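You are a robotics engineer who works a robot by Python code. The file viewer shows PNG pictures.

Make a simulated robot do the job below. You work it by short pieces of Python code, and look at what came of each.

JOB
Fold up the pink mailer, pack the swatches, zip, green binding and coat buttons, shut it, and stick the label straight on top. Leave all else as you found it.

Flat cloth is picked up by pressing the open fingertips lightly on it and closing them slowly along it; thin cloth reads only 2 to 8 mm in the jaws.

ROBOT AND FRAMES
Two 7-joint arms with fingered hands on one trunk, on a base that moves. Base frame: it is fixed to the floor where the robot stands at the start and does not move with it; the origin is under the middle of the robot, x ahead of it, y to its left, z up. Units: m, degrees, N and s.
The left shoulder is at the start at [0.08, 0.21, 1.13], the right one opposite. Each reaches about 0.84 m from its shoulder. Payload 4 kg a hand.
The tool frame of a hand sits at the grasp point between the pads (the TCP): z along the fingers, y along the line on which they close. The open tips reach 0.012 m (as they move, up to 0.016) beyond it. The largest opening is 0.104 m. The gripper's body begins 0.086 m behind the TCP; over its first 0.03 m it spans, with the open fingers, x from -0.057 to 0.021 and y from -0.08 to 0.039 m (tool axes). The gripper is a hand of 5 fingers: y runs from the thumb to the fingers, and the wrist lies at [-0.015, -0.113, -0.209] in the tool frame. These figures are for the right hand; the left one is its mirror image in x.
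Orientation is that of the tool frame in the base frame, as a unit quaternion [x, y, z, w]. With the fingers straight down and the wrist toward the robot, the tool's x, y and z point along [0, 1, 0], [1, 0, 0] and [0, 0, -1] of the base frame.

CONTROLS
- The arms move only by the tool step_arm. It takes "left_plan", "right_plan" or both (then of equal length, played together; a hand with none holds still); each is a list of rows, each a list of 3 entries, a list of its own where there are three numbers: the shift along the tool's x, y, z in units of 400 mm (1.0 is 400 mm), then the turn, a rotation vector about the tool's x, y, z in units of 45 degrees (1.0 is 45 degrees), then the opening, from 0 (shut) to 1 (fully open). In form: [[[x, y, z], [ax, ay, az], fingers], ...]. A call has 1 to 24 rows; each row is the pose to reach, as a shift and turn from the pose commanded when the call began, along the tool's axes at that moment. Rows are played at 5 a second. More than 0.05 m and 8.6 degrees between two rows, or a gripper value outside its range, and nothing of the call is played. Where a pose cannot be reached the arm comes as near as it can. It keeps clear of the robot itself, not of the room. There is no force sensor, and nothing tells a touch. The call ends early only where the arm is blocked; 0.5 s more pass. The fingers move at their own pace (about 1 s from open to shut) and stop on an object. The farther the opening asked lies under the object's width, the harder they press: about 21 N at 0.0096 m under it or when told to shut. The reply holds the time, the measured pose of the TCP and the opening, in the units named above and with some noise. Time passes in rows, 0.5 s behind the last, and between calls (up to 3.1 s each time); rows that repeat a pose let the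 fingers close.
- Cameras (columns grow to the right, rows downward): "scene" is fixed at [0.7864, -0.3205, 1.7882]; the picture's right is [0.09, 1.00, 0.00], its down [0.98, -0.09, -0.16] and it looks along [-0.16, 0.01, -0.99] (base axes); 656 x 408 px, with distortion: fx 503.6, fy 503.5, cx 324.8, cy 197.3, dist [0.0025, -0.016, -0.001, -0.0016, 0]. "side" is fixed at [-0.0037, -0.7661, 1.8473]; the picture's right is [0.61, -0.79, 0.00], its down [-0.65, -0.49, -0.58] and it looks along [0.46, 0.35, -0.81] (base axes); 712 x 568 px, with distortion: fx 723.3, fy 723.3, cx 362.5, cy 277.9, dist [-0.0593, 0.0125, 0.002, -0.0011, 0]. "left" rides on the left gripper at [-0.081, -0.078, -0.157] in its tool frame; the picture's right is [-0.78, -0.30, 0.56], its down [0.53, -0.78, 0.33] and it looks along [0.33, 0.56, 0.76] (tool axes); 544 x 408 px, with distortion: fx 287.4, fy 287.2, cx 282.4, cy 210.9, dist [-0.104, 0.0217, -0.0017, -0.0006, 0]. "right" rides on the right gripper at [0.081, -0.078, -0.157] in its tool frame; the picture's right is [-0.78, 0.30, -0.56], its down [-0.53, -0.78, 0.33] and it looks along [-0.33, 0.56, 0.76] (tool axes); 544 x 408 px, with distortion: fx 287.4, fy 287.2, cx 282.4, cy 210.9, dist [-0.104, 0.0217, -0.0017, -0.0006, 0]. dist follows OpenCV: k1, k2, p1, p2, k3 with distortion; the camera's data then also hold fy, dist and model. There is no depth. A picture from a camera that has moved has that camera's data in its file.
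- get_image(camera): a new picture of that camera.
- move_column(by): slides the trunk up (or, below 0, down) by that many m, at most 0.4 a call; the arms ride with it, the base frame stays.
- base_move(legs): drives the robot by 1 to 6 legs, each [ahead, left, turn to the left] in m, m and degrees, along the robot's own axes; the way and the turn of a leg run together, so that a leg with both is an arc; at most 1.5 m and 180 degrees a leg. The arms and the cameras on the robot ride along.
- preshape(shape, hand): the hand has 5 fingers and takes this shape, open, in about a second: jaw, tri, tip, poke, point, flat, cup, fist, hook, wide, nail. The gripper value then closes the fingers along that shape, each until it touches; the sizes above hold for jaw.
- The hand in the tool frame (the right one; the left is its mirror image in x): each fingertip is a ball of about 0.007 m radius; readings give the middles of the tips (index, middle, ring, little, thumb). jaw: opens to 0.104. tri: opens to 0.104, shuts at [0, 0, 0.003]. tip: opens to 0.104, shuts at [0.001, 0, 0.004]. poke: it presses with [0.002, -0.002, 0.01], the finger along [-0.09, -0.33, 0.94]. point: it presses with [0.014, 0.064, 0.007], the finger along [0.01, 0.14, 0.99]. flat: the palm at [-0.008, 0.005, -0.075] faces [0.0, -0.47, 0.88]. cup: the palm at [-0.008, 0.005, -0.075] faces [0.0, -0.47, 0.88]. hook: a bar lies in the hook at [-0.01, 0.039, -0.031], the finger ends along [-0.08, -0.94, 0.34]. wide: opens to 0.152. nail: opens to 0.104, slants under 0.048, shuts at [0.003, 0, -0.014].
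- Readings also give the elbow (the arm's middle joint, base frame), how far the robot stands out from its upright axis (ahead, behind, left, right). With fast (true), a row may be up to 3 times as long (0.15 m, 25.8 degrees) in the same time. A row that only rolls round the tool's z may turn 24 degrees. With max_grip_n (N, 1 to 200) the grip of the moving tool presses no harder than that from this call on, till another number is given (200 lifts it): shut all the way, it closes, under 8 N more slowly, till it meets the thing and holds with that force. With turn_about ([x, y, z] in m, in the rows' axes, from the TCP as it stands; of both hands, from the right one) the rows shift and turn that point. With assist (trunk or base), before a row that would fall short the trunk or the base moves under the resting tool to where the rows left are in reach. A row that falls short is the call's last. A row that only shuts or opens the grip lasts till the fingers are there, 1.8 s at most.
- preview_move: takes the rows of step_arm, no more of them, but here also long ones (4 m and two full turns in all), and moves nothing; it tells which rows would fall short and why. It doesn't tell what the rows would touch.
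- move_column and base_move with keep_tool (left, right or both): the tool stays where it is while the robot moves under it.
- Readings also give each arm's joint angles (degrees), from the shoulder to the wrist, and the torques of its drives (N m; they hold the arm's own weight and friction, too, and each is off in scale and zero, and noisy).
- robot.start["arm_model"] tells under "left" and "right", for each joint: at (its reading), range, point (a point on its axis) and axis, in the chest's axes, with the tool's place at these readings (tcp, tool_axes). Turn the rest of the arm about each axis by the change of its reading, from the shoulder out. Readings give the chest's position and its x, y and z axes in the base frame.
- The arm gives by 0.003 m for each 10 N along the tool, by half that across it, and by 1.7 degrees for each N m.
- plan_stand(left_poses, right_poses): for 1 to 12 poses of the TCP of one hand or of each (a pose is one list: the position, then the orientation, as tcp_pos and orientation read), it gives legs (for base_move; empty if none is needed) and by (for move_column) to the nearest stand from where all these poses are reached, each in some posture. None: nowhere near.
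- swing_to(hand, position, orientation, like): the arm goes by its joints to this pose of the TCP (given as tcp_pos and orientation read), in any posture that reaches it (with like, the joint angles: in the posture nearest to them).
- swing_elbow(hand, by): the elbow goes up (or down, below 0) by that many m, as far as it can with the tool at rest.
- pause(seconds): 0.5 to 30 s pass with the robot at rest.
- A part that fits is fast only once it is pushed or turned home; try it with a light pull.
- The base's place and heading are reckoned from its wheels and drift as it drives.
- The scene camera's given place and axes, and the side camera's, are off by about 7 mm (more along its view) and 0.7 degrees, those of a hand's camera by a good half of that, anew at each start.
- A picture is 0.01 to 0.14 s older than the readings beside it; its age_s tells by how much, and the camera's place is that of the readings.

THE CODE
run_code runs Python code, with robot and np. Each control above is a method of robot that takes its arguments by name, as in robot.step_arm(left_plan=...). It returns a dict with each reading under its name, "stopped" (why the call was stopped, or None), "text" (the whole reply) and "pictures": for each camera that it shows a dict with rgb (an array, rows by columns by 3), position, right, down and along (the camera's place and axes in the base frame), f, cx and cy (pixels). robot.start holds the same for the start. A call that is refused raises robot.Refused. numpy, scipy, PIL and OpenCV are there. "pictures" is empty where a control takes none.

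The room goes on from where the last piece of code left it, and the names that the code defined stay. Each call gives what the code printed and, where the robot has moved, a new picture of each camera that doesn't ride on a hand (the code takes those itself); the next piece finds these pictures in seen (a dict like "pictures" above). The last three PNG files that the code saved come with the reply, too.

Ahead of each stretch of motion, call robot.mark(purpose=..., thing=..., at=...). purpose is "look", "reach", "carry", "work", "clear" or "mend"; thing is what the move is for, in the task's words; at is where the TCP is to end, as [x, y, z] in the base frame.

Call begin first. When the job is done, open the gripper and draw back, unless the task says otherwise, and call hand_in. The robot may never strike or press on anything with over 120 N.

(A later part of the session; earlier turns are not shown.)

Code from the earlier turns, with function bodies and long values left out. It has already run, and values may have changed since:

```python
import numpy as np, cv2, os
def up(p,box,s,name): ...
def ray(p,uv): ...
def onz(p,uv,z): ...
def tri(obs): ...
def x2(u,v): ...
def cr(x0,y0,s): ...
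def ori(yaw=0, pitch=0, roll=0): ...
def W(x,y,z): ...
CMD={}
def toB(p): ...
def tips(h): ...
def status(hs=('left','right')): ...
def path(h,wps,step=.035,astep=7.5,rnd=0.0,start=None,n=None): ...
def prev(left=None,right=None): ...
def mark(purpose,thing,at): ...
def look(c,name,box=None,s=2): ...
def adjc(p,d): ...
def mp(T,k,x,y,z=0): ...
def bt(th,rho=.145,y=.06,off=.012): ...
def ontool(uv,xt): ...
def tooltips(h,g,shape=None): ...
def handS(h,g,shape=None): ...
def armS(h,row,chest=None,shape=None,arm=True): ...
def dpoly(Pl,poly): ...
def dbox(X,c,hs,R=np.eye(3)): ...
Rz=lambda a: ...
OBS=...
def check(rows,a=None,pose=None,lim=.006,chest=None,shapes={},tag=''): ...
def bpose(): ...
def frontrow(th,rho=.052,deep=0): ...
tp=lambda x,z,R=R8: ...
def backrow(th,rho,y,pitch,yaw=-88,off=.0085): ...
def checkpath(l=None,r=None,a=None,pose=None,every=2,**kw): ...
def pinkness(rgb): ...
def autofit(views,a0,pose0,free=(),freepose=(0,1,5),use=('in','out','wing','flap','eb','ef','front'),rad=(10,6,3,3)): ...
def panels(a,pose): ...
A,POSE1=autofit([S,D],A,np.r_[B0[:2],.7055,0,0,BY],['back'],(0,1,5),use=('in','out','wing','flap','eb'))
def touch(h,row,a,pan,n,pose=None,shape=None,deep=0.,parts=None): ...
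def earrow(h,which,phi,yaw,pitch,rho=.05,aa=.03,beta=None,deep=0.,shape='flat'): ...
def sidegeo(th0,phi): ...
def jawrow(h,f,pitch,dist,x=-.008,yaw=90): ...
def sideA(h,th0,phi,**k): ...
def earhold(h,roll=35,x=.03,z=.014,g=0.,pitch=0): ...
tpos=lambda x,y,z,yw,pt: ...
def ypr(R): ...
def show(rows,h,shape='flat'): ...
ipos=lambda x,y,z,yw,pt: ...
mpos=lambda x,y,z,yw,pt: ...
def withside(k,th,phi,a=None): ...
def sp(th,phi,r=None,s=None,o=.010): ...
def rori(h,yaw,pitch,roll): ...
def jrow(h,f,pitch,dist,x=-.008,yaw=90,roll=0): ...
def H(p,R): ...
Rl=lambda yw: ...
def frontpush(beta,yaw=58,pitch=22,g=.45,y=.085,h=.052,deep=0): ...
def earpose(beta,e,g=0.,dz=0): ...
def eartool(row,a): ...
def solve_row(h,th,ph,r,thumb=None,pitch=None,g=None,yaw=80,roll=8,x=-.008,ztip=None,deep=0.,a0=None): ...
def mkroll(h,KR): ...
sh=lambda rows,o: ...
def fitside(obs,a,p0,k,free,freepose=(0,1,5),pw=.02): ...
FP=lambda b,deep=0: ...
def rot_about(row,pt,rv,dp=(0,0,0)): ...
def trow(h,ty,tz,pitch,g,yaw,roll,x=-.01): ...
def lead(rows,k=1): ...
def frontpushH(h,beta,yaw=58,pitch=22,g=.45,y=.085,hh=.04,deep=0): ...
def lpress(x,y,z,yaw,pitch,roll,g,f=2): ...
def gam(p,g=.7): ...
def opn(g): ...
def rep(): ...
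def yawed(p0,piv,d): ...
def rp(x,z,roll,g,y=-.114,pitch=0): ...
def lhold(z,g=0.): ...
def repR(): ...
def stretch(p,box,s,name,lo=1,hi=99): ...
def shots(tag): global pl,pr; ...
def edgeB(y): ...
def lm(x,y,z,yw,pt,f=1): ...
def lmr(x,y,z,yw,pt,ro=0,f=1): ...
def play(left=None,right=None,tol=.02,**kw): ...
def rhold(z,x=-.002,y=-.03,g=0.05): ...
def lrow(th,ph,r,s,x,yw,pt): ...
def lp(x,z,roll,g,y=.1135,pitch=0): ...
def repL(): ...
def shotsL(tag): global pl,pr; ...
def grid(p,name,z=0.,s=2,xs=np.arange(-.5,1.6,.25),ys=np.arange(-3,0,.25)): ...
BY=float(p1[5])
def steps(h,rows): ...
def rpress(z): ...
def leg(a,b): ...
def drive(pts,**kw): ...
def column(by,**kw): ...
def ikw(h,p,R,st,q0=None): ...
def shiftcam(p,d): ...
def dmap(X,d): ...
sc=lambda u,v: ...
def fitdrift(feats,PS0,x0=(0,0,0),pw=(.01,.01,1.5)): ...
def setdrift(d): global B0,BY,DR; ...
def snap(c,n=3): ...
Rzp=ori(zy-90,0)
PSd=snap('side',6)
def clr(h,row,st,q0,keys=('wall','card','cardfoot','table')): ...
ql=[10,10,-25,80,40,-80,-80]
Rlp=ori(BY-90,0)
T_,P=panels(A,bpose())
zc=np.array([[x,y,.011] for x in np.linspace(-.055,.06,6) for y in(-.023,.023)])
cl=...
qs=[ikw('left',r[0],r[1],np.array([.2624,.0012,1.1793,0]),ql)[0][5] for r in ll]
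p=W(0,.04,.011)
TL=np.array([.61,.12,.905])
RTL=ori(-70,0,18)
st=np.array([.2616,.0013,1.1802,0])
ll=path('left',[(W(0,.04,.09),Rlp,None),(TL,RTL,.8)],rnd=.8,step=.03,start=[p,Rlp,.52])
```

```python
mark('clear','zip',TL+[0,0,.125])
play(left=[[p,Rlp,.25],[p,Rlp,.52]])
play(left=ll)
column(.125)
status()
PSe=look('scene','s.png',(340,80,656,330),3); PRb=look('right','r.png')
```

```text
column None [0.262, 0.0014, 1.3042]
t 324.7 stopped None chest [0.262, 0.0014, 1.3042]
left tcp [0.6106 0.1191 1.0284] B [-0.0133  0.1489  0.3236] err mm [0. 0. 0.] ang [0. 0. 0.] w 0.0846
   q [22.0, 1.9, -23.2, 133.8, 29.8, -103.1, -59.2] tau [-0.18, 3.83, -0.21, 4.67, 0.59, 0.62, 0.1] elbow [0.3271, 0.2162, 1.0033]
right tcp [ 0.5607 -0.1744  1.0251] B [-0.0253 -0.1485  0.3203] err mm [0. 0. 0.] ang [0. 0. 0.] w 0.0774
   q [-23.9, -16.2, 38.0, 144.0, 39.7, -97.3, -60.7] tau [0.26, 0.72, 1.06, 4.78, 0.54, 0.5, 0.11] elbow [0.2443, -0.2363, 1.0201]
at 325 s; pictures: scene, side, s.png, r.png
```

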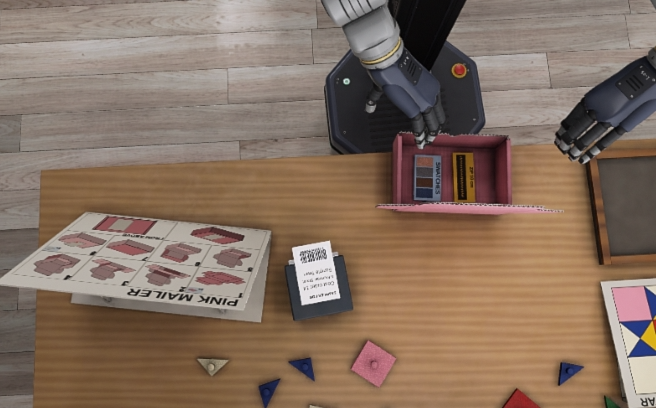

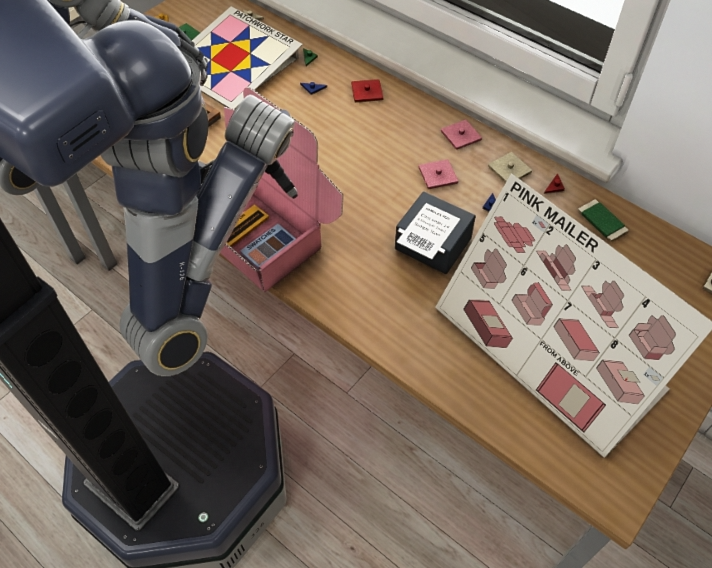

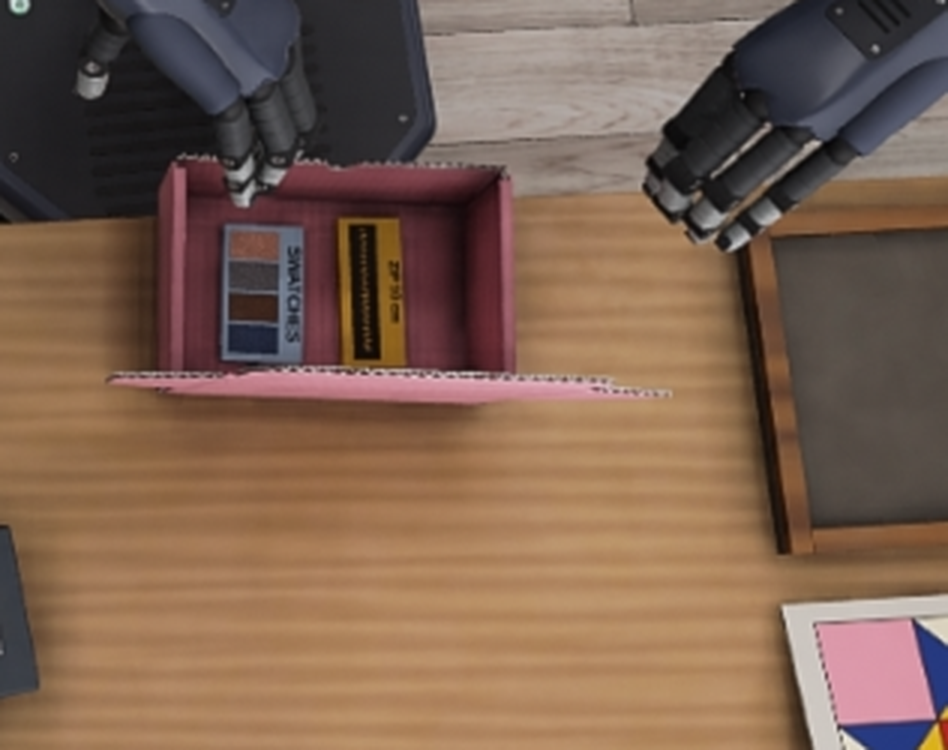

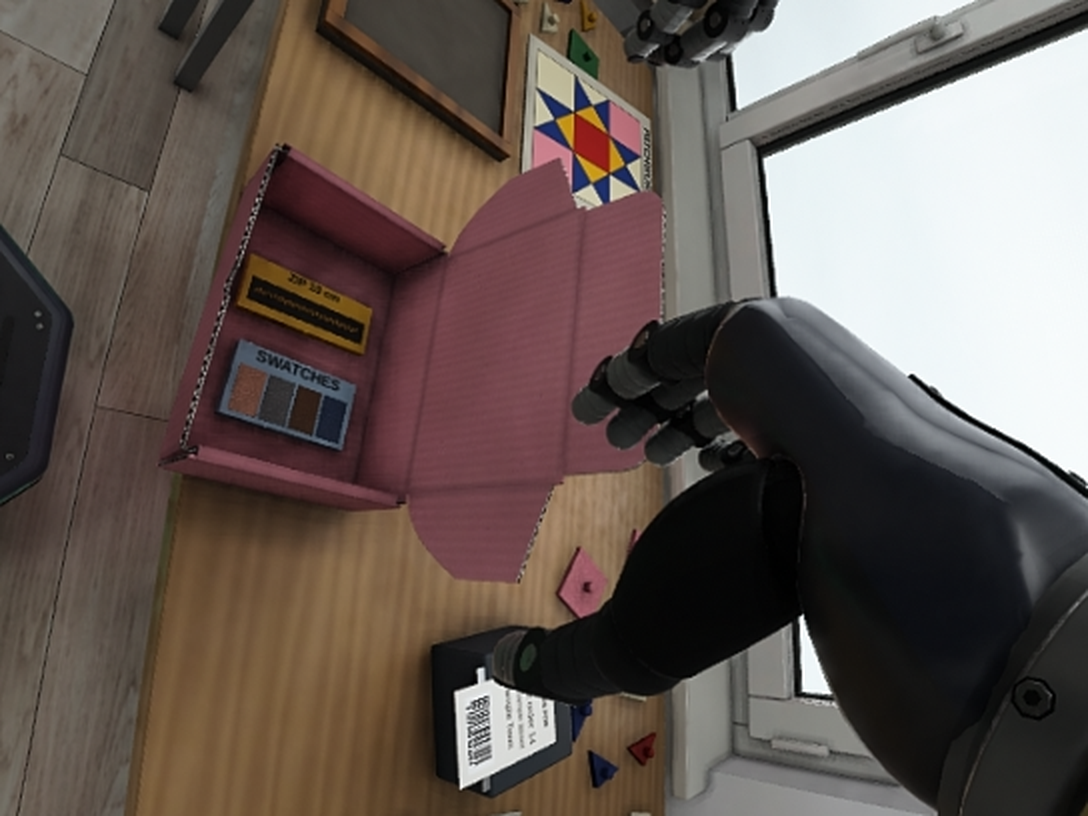

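```python
mark('reach','green binding',[1.02,-.866,1.025])
drive([(0.125,-0.85,10),(0.47,-1.36,55),(0.825,-1.145,85)])
status()
PRc=look('right','r.png'); PLe=look('left','l.png')
```

```text
drive None [0.8391, -1.1264, 84.9] t 335.2 []
t 335.2 stopped None chest [0.842, -1.1229, 1.3047]
left tcp [ 0.7571 -0.7637  1.0285] B [ 0.2449 -0.7079  0.3237] err mm [0. 0. 0.] ang [0. 0. 0.] w 0.0846
   q [22.0, 2.1, -23.2, 133.8, 29.9, -103.2, -59.1] tau [-0.26, 3.62, -0.08, 4.57, 0.49, 0.7, 0.06] elbow [0.6326, -1.0381, 1.0026]
right tcp [ 1.0437 -0.8386  1.0258] B [ 0.5387 -0.7455  0.321 ] err mm [0. 0. 0.] ang [0. 0. 0.] w 0.0774
   q [-24.0, -16.3, 37.9, 144.2, 39.4, -97.0, -60.8] tau [0.03, 0.61, 0.84, 4.52, 0.53, 0.56, 0.06] elbow [1.0745, -1.1628, 1.0189]
at 335 s; pictures: scene, side, r.png, l.png
```

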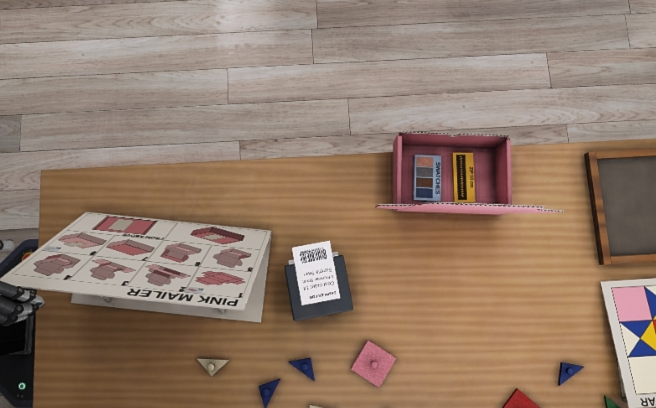

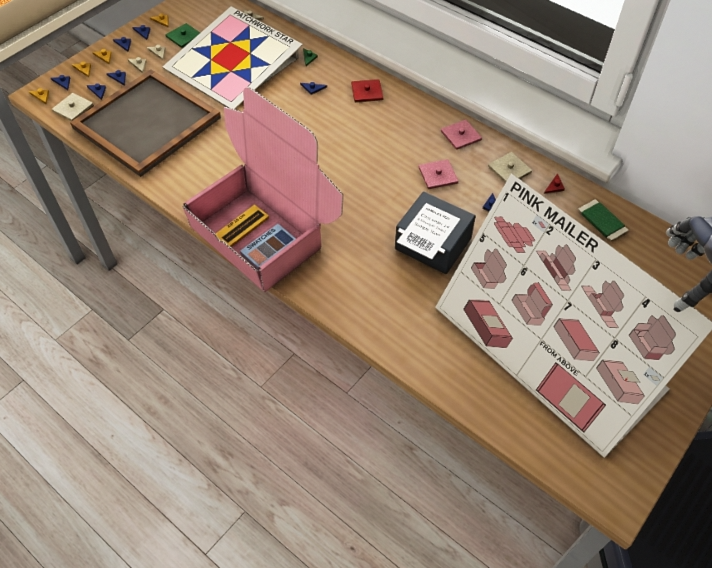

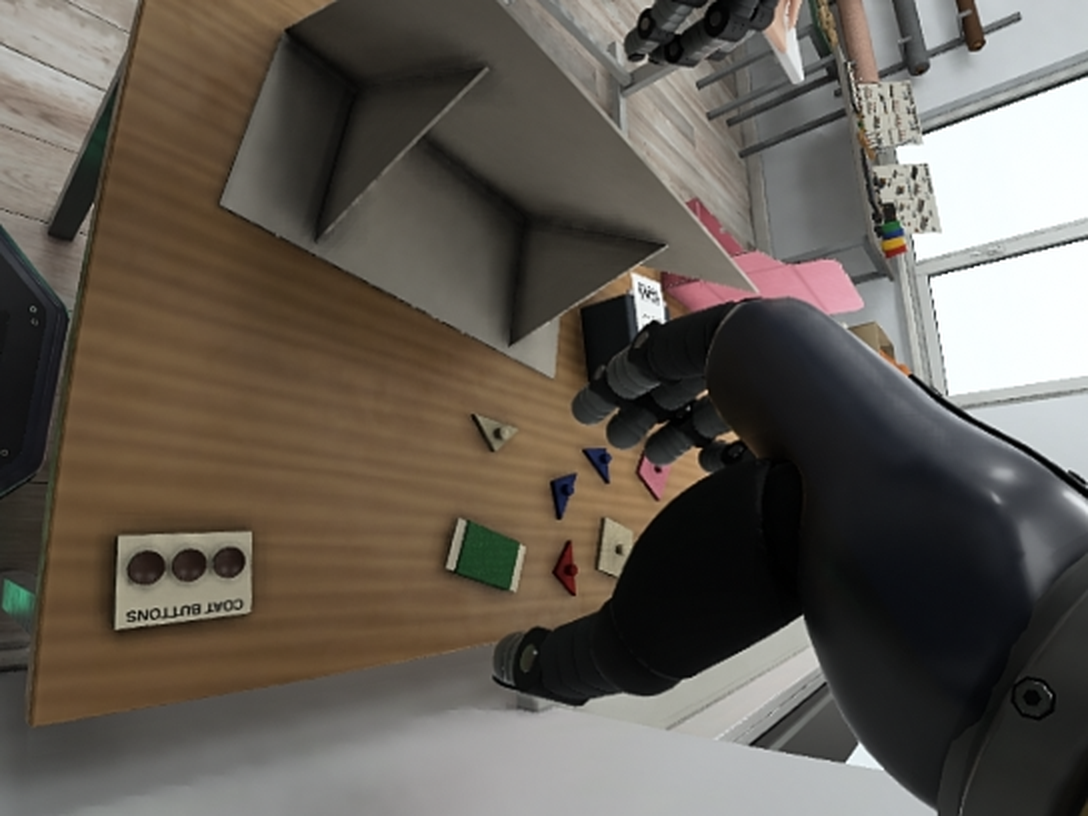

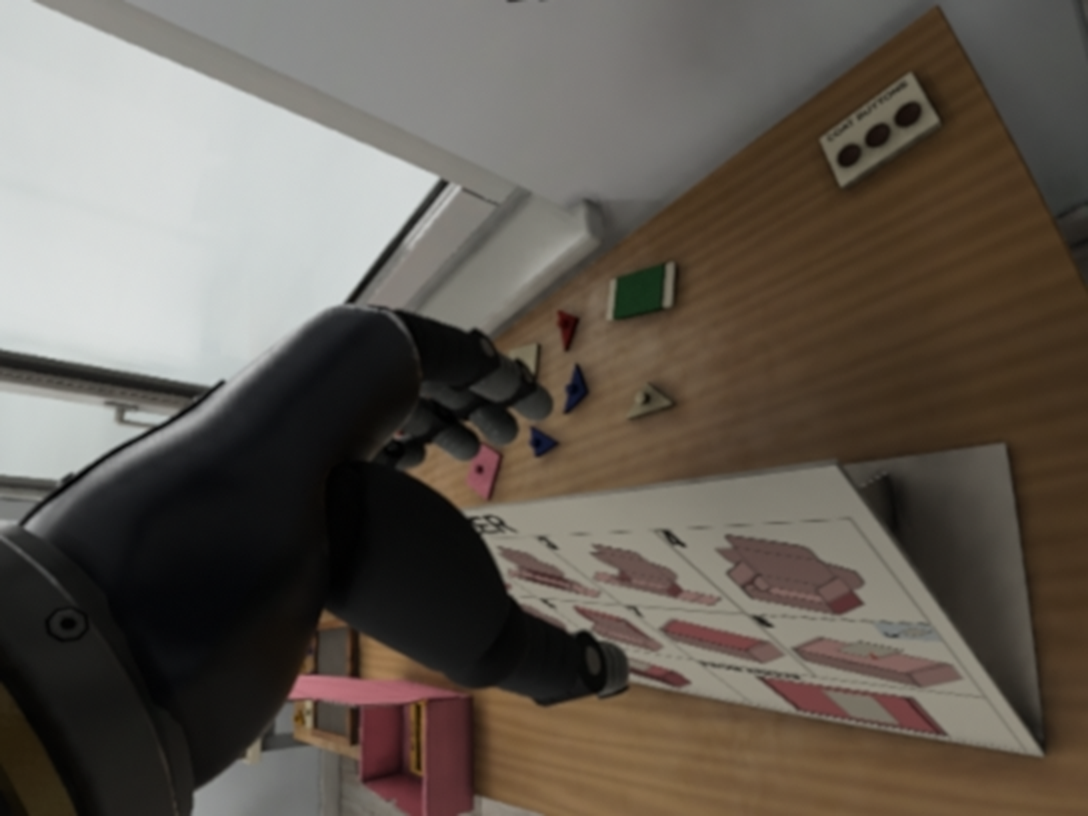

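```python
prs={'tablecorner':((30,726),(939,6)),'foot':((220,204),(1005,443)),
'b1':((117,536),(941,124)),'b2':((252,531),(842,186)),'b3':((251,613),(819,139)),'b4':((114,629),(912,72)),
'g1':((459,518),(675,306)),'g2':((445,568),(675,261)),'g3':((516,592),(610,279)),'g4':((527,545),(606,320))}
for k,(a,b) in prs.items():
    X,r=tri([(PRc,x2(*a)),(PLe,x2(*b))]); z={'t':.702,'f':.705,'b':.711,'g':.708}[k[0]]
    print(k,X.round(4),r,'R',onz(PRc,x2(*a),z).round(4),'L',onz(PLe,x2(*b),z).round(4))
up(PLe,(200,60,350,170),6,'l.png'); up(PRc,(200,240,420,408),5,'r.png')
```

```text
tablecorner [ 1.1541 -0.9432  0.6995] [array([1.5, 0. ]), array([ 0.9, -0.5])] R [ 1.1531 -0.9448  0.702 ] L [ 1.1522 -0.9418  0.702 ]
foot [ 0.7995 -0.8467  0.7072] [array([0.7, 0.3]), array([ 0.9, -0.1])] R [ 0.7982 -0.847   0.705 ] L [ 0.8002 -0.8454  0.705 ]
b1 [ 1.0462 -0.9013  0.707 ] [array([1.3, 0.2]), array([ 1. , -0.4])] R [ 1.0458 -0.9035  0.711 ] L [ 1.0437 -0.9     0.711 ]
b2 [ 1.0473 -0.8173  0.7117] [array([0.7, 0.2]), array([ 0.6, -0.2])] R [ 1.047  -0.8181  0.711 ] L [ 1.0483 -0.8162  0.711 ]
b3 [ 1.1062 -0.8172  0.7104] [array([1.4, 0.2]), array([ 1.1, -0.3])] R [ 1.1056 -0.8194  0.711 ] L [ 1.1067 -0.8155  0.711 ]
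b4 [ 1.1035 -0.9031  0.7109] [array([1.4, 0.2]), array([ 1. , -0.4])] R [ 1.1032 -0.9045  0.711 ] L [ 1.1041 -0.9017  0.711 ]
g1 [ 1.0466 -0.6183  0.7061] [array([-0.4, -0. ]), array([-0.4, -0. ])] R [ 1.0467 -0.6188  0.708 ] L [ 1.0446 -0.6205  0.708 ]
g2 [ 1.0933 -0.6367  0.7083] [array([0.8, 0.1]), array([ 0.8, -0.1])] R [ 1.093  -0.6385  0.708 ] L [ 1.0947 -0.6347  0.708 ]
g3 [ 1.1291 -0.5456  0.7113] [array([0.9, 0.1]), array([ 0.8, -0. ])] R [ 1.1292 -0.5448  0.708 ] L [ 1.1338 -0.5405  0.708 ]
g4 [ 1.0812 -0.5266  0.712 ] [array([0.5, 0.1]), array([ 0.5, -0. ])] R [ 1.0813 -0.524   0.708 ] L [ 1.0854 -0.5217  0.708 ]
at 335 s; pictures: l.png, r.png
```

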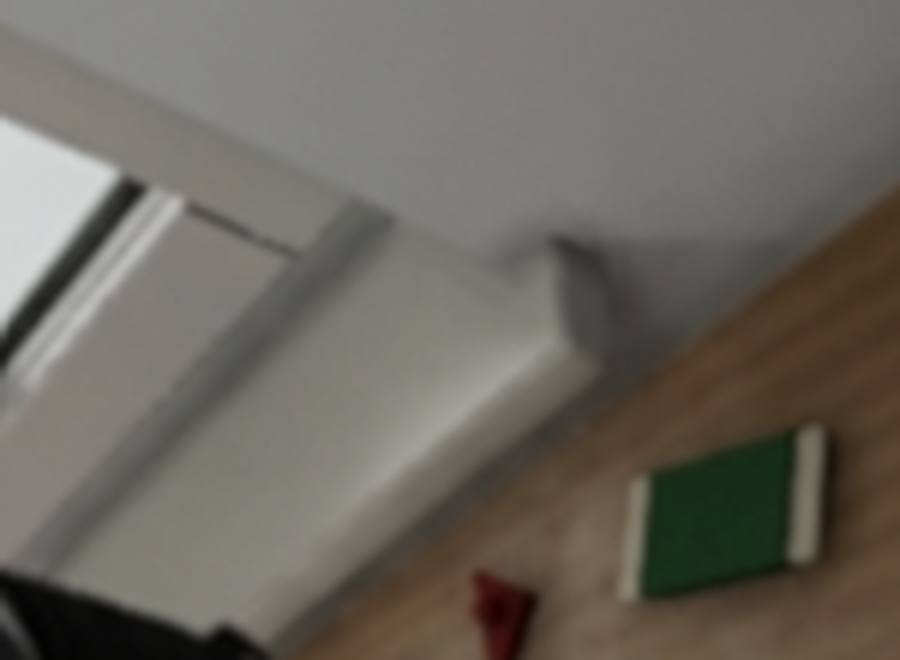

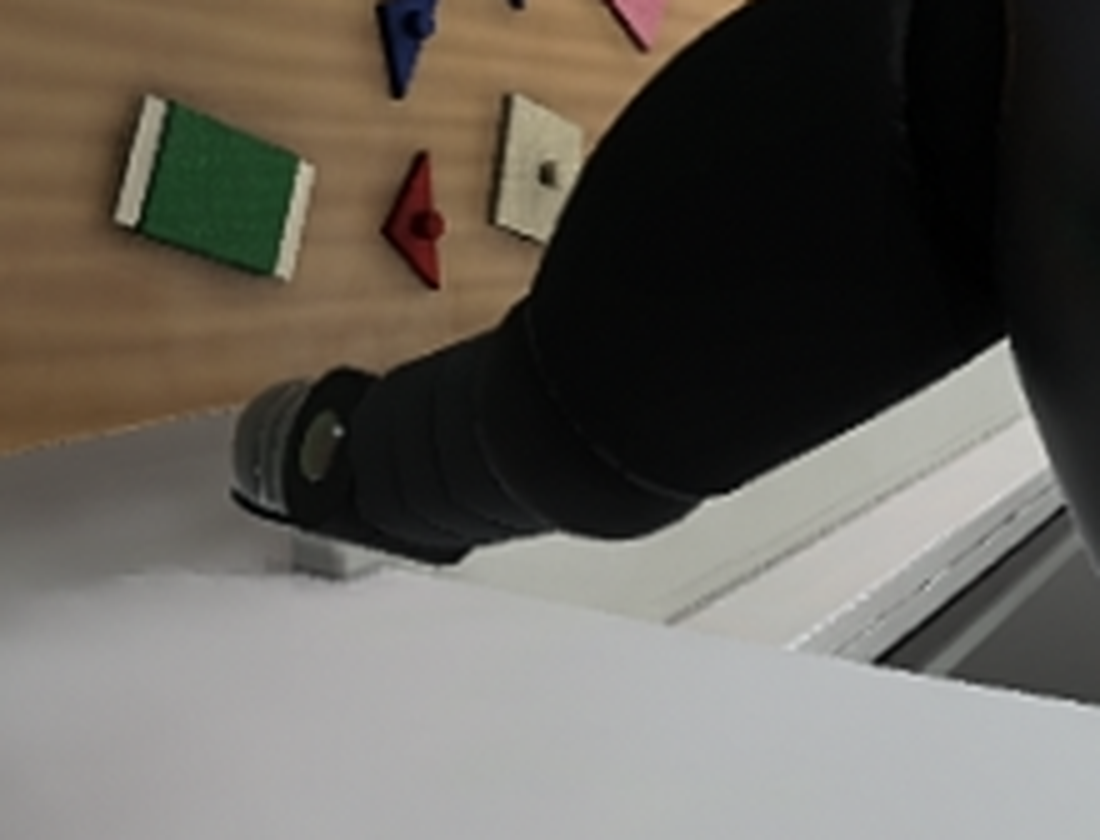

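```python
cl_=cr(200,60,6); cr_=cr(200,240,5)
print(tri([(PLe,cl_(552,240)),(PRc,cr_(340,580))]))
def plane(p,a,b):
    n=np.cross(ray(p,a),ray(p,b)); n/=np.linalg.norm(n); return n,n@np.array(p['position'])
n1,d1=plane(PLe,x2(160,0),cl_(390,215)); n2,d2=plane(PRc,cr_(670,625),cr_(1095,705))
for z in(.8,.9,1.0): print(z,np.linalg.solve([n1[:2],n2[:2]],[d1-n1[2]*z,d2-n2[2]*z]))
# table back edge
for uv in[(30,726),(250,690),(490,643)]: print(onz(PRc,x2(*uv),.702))
print(tri([(PLe,cl_(560,335)),(PSd['true'],(614,171))]))
```

```text
(array([ 1.2524, -0.5421,  0.7268]), [array([ 0.7, -0. ]), array([0.8, 0.1])])
0.8 [ 1.2537 -0.5151]
0.9 [ 1.2508 -0.5214]
1.0 [ 1.2478 -0.5276]
[ 1.1531 -0.9448  0.702 ]
[ 1.162  -0.8179  0.702 ]
[ 1.1759 -0.5801  0.702 ]
(array([ 1.1883, -0.5447,  0.7363]), [array([1. , 1.3]), array([ 1.1, -1.6])])
at 335 s; pictures: none, as the robot has not moved
```

```python
OBS['wall']=(np.array([1.29,-.7,1.]),np.array([.05,1.5,1.]),Rz(-3)); OBS['sill']=(np.array([1.24,-.245,.72]),np.array([.035,.3,.02]),Rz(-3))
GB=np.array([1.0876,-.5818,.7115]); CB=np.array([1.0758,-.860,.713]); Rg=ori(152,0,-18); Rc=ori(-1,0,0)
rr=path('right',[(GB+[-.025,-.075,.17],ori(149,0,-19),.76),(GB+[0,0,.05],Rg,.76)],rnd=1.5)
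ll=path('left',[(np.array([.87,-.81,1.01]),ori(8,0,12),.82),(CB+[-.05,0,.12],Rc,.82),(CB+[0,0,.05],Rc,.82)],rnd=1.5)
print(len(rr),len(ll),steps('right',rr),steps('left',ll))
checkpath(ll,rr,lim=.04,every=1)
check({'left':[CB,Rc,.82],'right':[GB,Rg,.76]},lim=.04)
check({'left':[CB,Rc,.82],'right':rr[-1]},lim=.04)
check({'left':ll[-1],'right':[GB,Rg,.76]},lim=.04)
```

```text
11 13 (np.float64(0.034), np.float64(0.8)) (np.float64(0.035), np.float64(2.5))
0 hands middle-middle 140
1 l/card:thumbTip+40 | hands middle-index 110
2 hands middle-index 88
3 hands ring-palm 77
4 hands littleTip-palm 72
5 hands middle-cam 58
6 hands middle-cam 44
7 hands ring-cam 39
8 r/wall:wrist+38 | hands little-cam 40
9 r/wall:wrist+32 | hands cam-forearm 38
10 r/wall:wrist+25 | hands cam-forearm 32
11 r/wall:wrist+25 | hands cam-forearm 33
12 r/wall:wrist+25 | hands wrist-forearm 34
 l/table:middleTip-0,indexTip+1,thumbTip+2,ringTip+4 | l/card:forearm+40 | r/table:indexTip-2,thumbTip+0,middleTip+2,index+9 | r/wall:wrist+25 | hands wrist-forearm 55
 l/table:middleTip-0,indexTip+1,thumbTip+2,ringTip+4 | l/card:forearm+40 | r/wall:wrist+25 | hands wrist-forearm 57
 r/table:indexTip-2,thumbTip+0,middleTip+2,index+9 | r/wall:wrist+25 | hands wrist-forearm 35
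at 335 s; pictures: none, as the robot has not moved
```

```python
ll=path('left',[(np.array([.87,-.82,1.02]),ori(8,0,12),.82),(CB+[-.055,-.005,.11],Rc,.82),(CB+[0,0,.045],Rc,.82)],rnd=1.5,n=15)
checkpath(ll,rr,lim=.03,every=2); prev(ll,rr+[rr[-1]]*4)
mark('reach','green binding and coat buttons',GB+[0,0,.05])
play(left=ll,right=rr)
status()
PRd=look('right','r.png'); PLf=look('left','l.png')
```

```text
0 hands middle-middle 145
2 hands middle-index 102
4 hands ringTip-palm 92
6 hands middle-cam 60
8 hands middle-forearm 55
10 r/wall:wrist+25 | hands palm-forearm 49
12 r/wall:wrist+25 | hands cam-forearm 38
14 r/wall:wrist+25 | hands wrist-forearm 36
left every row is in reach
left fingertips at the last pose, as now bent (base frame): [[1.123, -0.868, 0.754], [1.123, -0.85, 0.754], [1.124, -0.834, 0.758], [1.124, -0.819, 0.773], [1.024, -0.86, 0.755]]
right every row is in reach
right fingertips at the last pose, as now bent (base frame): [[1.046, -0.566, 0.758], [1.053, -0.552, 0.763], [1.059, -0.539, 0.772], [1.063, -0.53, 0.79], [1.129, -0.604, 0.76]]
t 339.3 stopped None chest [0.8428, -1.1217, 1.3041]
left tcp [ 1.076  -0.858   0.7583] B [ 0.5732 -0.7607  0.0535] err mm [0.2 2.  0.3] ang [-0.  -0.2 -0.1] w 0.0867
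   q [-24.9, 23.1, -49.3, 59.8, 34.6, -41.5, -27.7] tau [-0.01, 8.69, 1.44, 6.24, 0.33, 0.77, 0.02] elbow [0.6801, -0.9281, 1.0228]
right tcp [ 1.0873 -0.5824  0.7656] B [ 0.5492 -0.4859  0.0608] err mm [-0.3 -0.6  4.1] ang [0.  0.  0.2] w 0.0795
   q [-11.5, 26.7, 39.4, 53.3, 24.4, -62.7, -109.4] tau [0.1, 7.66, -1.08, 5.76, 0.77, -0.03, 0.07] elbow [1.03, -0.9471, 1.0309]
at 339 s; pictures: scene, side, r.png, l.png
```

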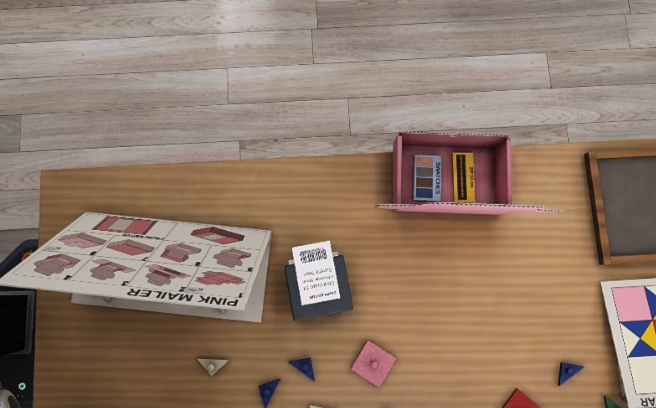

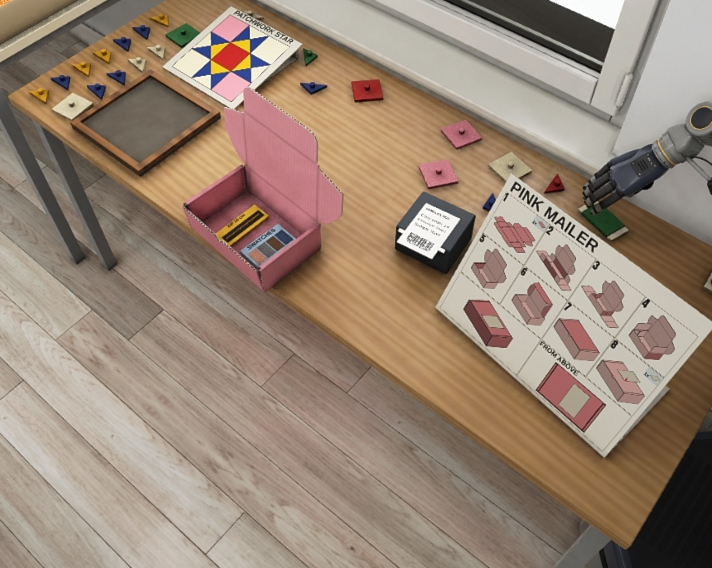

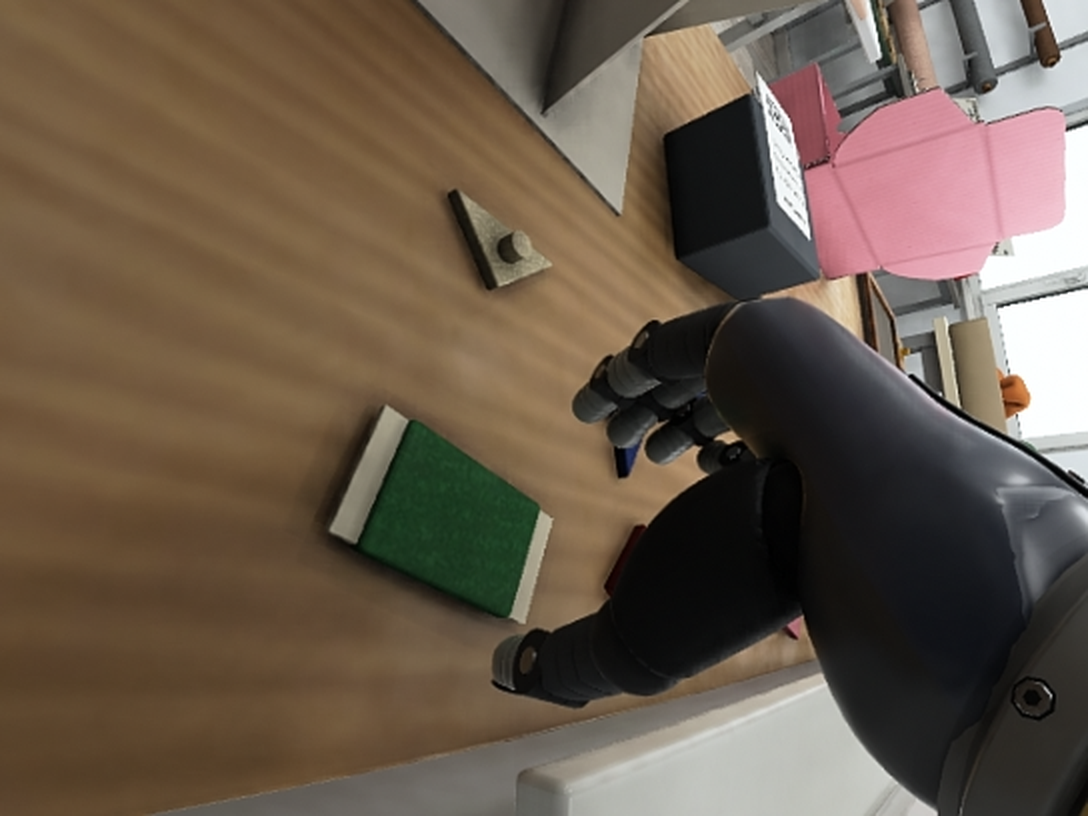

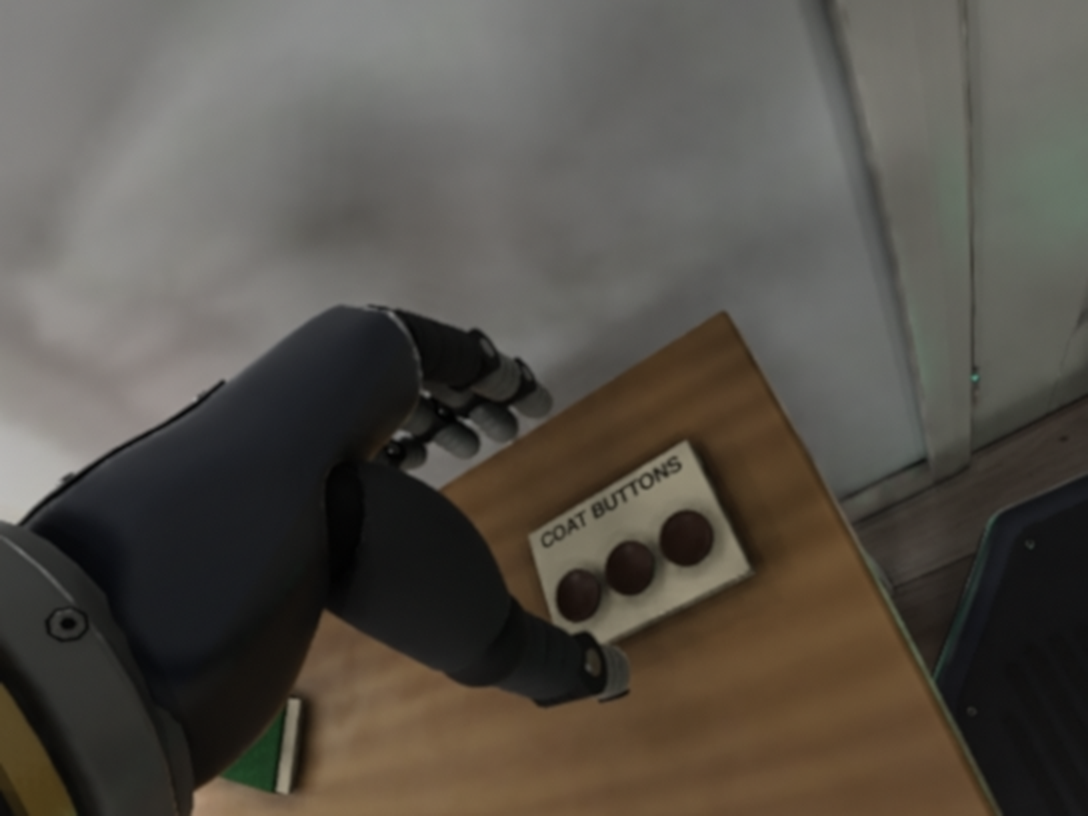

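```python
G=[]
for a,b in [((459,518),(386,404)),((445,568),(330,529)),((516,592),(525,622)),((527,545),(553,518))]:
    X,r=tri([(PRc,x2(*a)),(PRd,x2(*b))]); print(X.round(4),r,onz(PRd,x2(*b),.708).round(4)); G.append(onz(PRd,x2(*b),.708))
print(np.mean(G,0))
for a,b in [((941,124),(752,570)),((819,139),(529,535)),((912,72),(687,440))]:
    X,r=tri([(PLe,x2(*a)),(PLf,x2(*b))]); print(X.round(4),r,onz(PLf,x2(*b),.710).round(4))
print(tri([(PLe,x2(939,6)),(PLf,x2(724,311))]))
up(PLf,(255,205,390,335),7,'l.png'); up(PRd,(155,190,290,320),7,'r.png')
```

```text
[ 1.0462 -0.6192  0.7099] [array([ 0.5, -0.3]), array([-1.4,  0.6])] [ 1.0449 -0.6168  0.708 ]
[ 1.0924 -0.633   0.7025] [array([ 0.4, -0.6]), array([-1.4,  1.8])] [ 1.0914 -0.6349  0.708 ]
[ 1.1211 -0.5859  0.7499] [array([0.5, 0.2]), array([-1.3, -0.5])] [ 1.1283 -0.5414  0.708 ]
[ 1.0817 -0.5208  0.7055] [array([0.1, 0.1]), array([-0.3, -0.1])] [ 1.082  -0.5232  0.708 ]
[ 1.0866 -0.5791  0.708 ]
[ 1.0463 -0.8992  0.7083] [array([-0.6,  0.1]), array([ 1.2, -0.1])] [ 1.0462 -0.8987  0.71  ]
[ 1.105  -0.8159  0.7129] [array([ 0., -0.]), array([-0., -0.])] [ 1.1065 -0.8142  0.71  ]
[ 1.1021 -0.901   0.714 ] [array([-0.6,  0. ]), array([1., 0.])] [ 1.1047 -0.8995  0.71  ]
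(array([ 1.1544, -0.941 ,  0.7003]), [array([-0.7,  0.2]), array([ 1.1, -0.3])])
at 339 s; pictures: l.png, r.png
```

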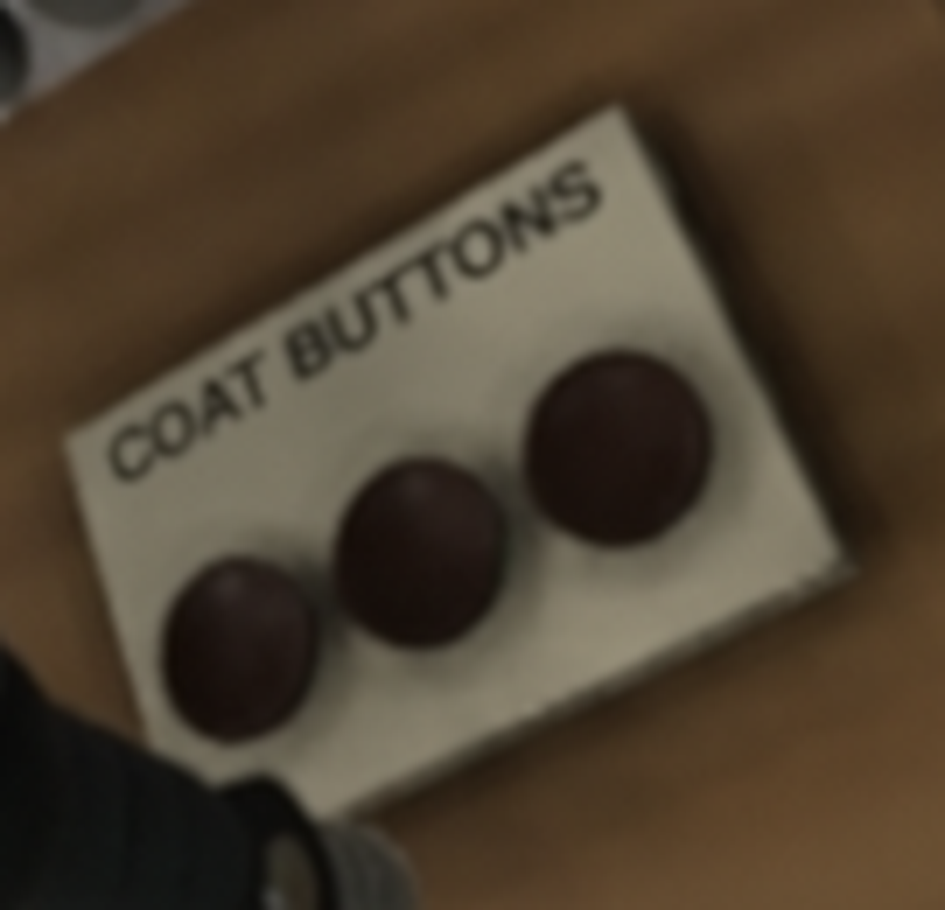

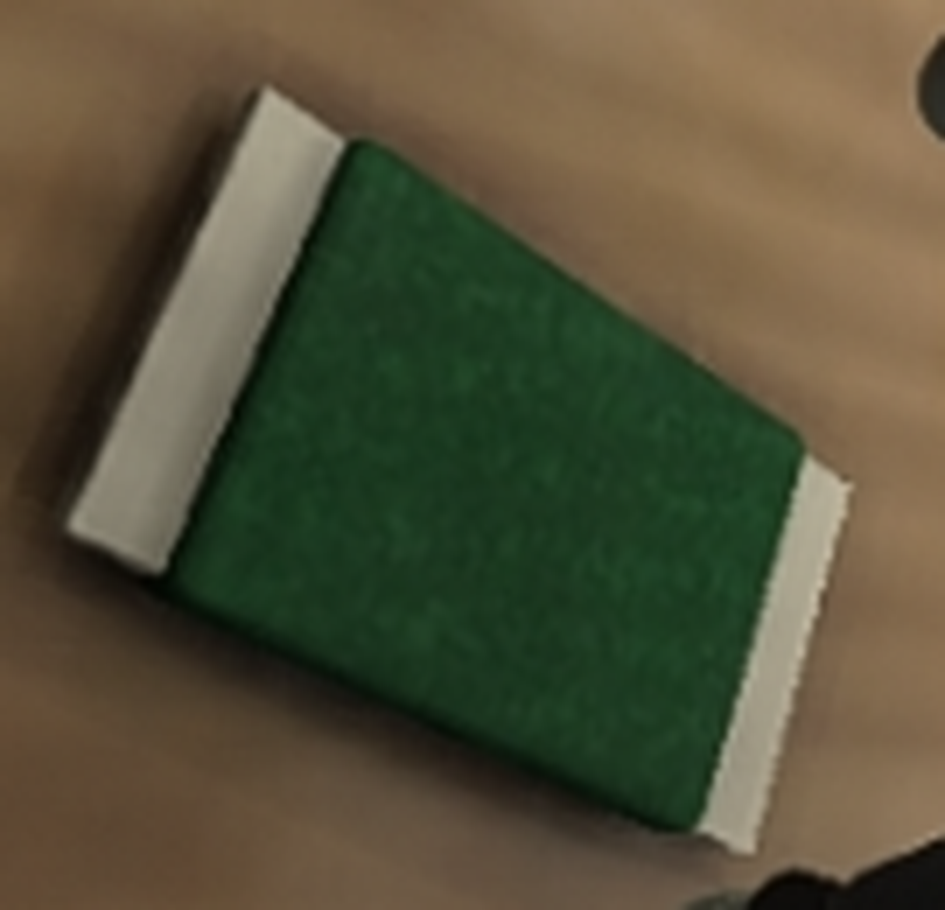

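```python
GB=np.array([1.0875,-.5785,.7118]); Rg=ori(152,2,-18); CB=np.array([1.0758,-.860,.7135])
rr=path('right',[(GB+[0,0,.018],Rg,.72),(GB,Rg,.72)],n=4); ll=path('left',[(CB+[0,0,.018],Rc,.78),(CB,Rc,.78)],n=4)
check({'left':ll[-1],'right':rr[-1]},lim=.03)
mark('reach','green binding and coat buttons',GB)
play(left=ll,right=rr)
status(); print(tips('left'),tips('right'))
PRe=look('right','r.png'); PLg=look('left','l.png')
```

```text
l/table:middleTip+0,indexTip+1,thumbTip+2,ringTip+4 | l/card:forearm+25 | r/table:thumbTip-1,indexTip-1,middleTip+4,index+11 | r/wall:wrist+18 | hands wrist-forearm 52
t 341.1 stopped None chest [0.8429, -1.1215, 1.3041]
left tcp [ 1.0749 -0.8602  0.714 ] B [ 0.5724 -0.763   0.0092] err mm [-0.9 -0.2  0.5] ang [ 0.1 -0.1 -0.1] w 0.0805
   q [-28.9, 24.6, -49.2, 48.6, 40.9, -32.6, -33.0] tau [-0.19, 9.61, 1.34, 6.25, 0.26, 0.65, 0.06] elbow [0.69, -0.9274, 1.0273]
right tcp [ 1.0887 -0.5793  0.7139] B [ 0.5502 -0.4826  0.0091] err mm [ 1.2 -0.8  2.1] ang [-0.1  0.3 -0. ] w 0.0754
   q [-4.6, 30.6, 39.9, 36.2, 28.0, -54.8, -121.4] tau [-0.29, 7.63, -0.73, 5.3, 0.75, -0.18, 0.13] elbow [1.0441, -0.924, 1.039]
[[ 1.1227 -0.8674  0.7104]
 [ 1.1228 -0.8505  0.7107]
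 [ 1.1235 -0.8334  0.7143]
 [ 1.1248 -0.8182  0.7285]
 [ 1.0272 -0.8594  0.7102]] [[ 1.0468 -0.5636  0.71  ]
 [ 1.0544 -0.5477  0.7143]
 [ 1.061  -0.5359  0.7231]
 [ 1.0662 -0.5257  0.7429]
 [ 1.129  -0.599   0.7091]]
at 341 s; pictures: scene, side, r.png, l.png
```

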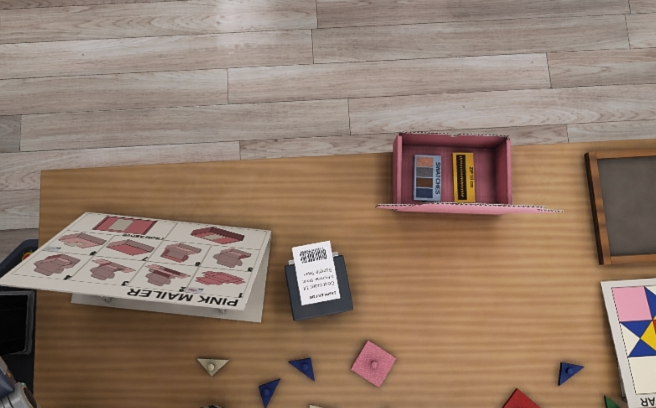

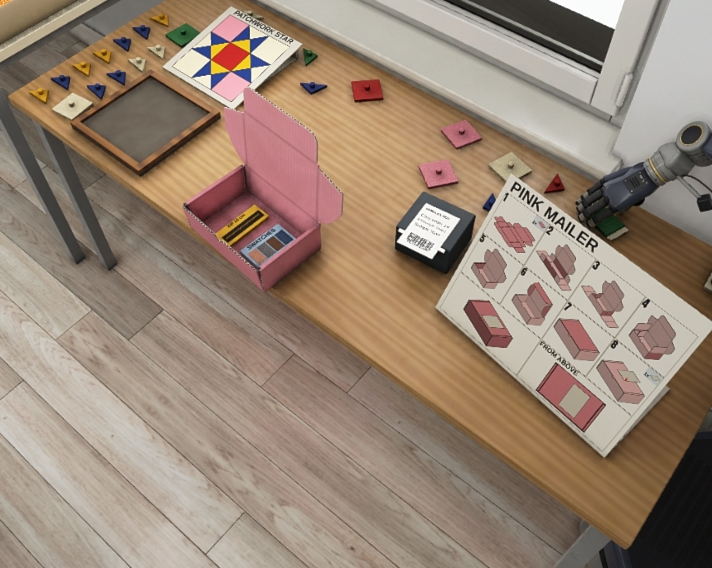

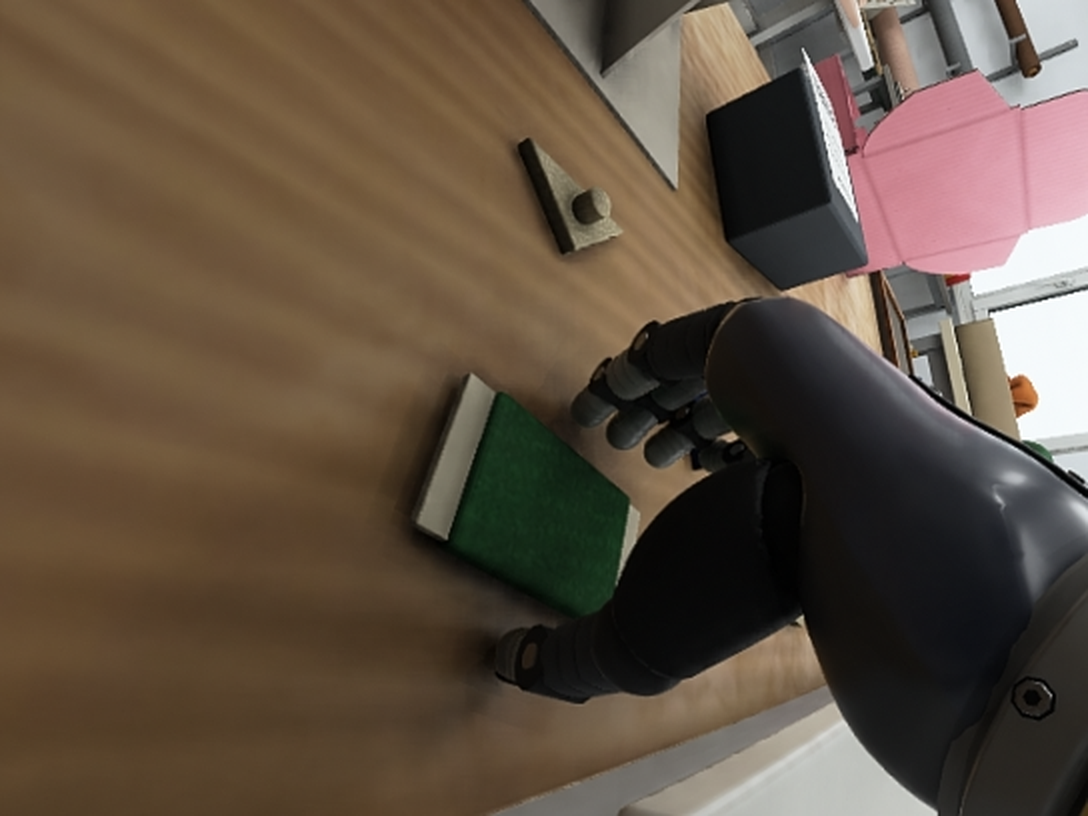

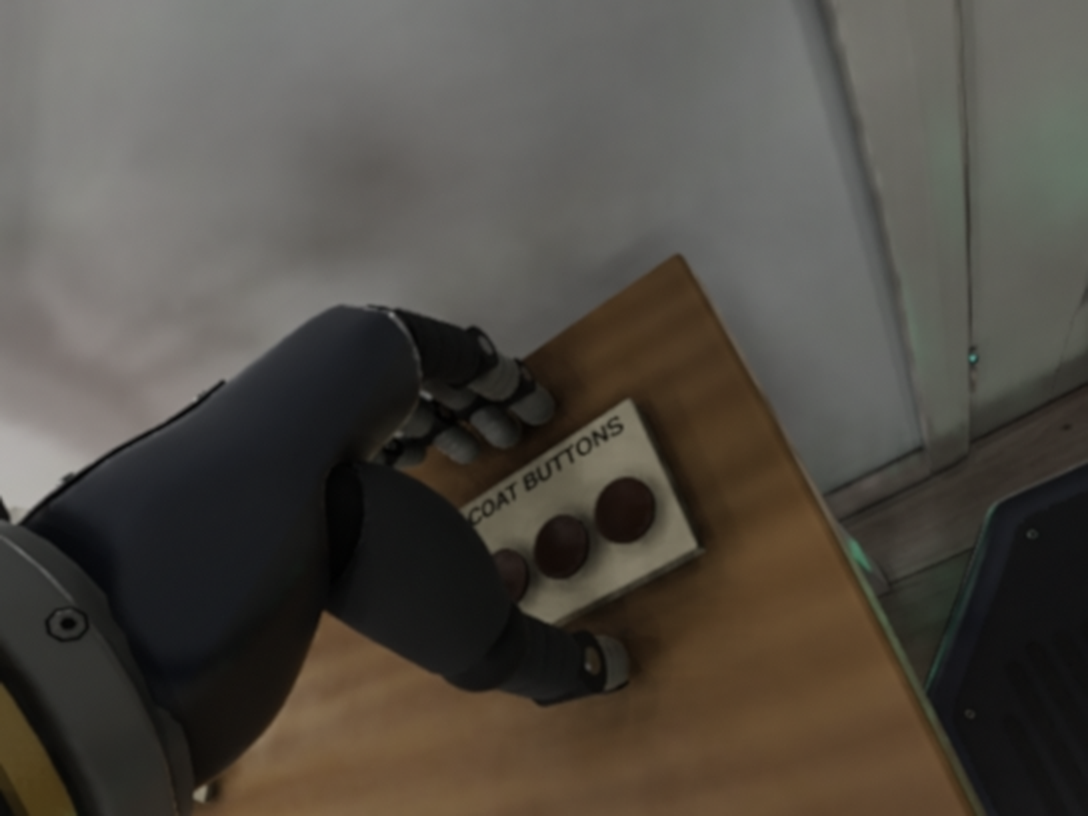

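```python
pl=CB+[0,.001,-.0015]; pr=GB+[-.001,0,0]
play(left=[[pl,Rc,.72],[pl,Rc,.38]],right=[[pr,Rg,.66],[pr,Rg,.32]],max_grip_n=12)
status(); print(tips('left'),tips('right'))
PRf=look('right','r.png'); PLh=look('left','l.png')
```

```text
t 342.7 stopped None chest [0.8425, -1.1219, 1.3041]
left tcp [ 1.0738 -0.858   0.7123] B [ 0.571  -0.7609  0.0075] err mm [-2.   1.   0.3] ang [ 0.1 -0.2 -0.1] w 0.0508
   q [-29.0, 24.6, -49.2, 48.1, 41.4, -32.2, -33.6] tau [-0.49, 9.22, 1.31, 5.5, 0.31, 0.62, 0.04] elbow [0.69, -0.9274, 1.0273]
right tcp [ 1.0858 -0.5787  0.7159] B [ 0.5472 -0.4824  0.0111] err mm [-0.7 -0.2  4.1] ang [ 0.1  0.2 -0.1] w 0.0449
   q [-4.9, 30.5, 39.9, 36.3, 28.1, -54.7, -121.2] tau [0.24, 7.6, -0.45, 4.73, 0.56, -0.1, 0.02] elbow [1.0441, -0.924, 1.039]
[[ 1.1056 -0.8648  0.7086]
 [ 1.1056 -0.8477  0.7084]
 [ 1.1047 -0.8312  0.7127]
 [ 1.1024 -0.8159  0.7244]
 [ 1.0385 -0.8581  0.7087]] [[ 1.0573 -0.5692  0.7116]
 [ 1.0651 -0.5546  0.7169]
 [ 1.0778 -0.5457  0.7245]
 [ 1.0807 -0.5351  0.7413]
 [ 1.1147 -0.5926  0.7113]]
at 343 s; pictures: scene, side, r.png, l.png
```

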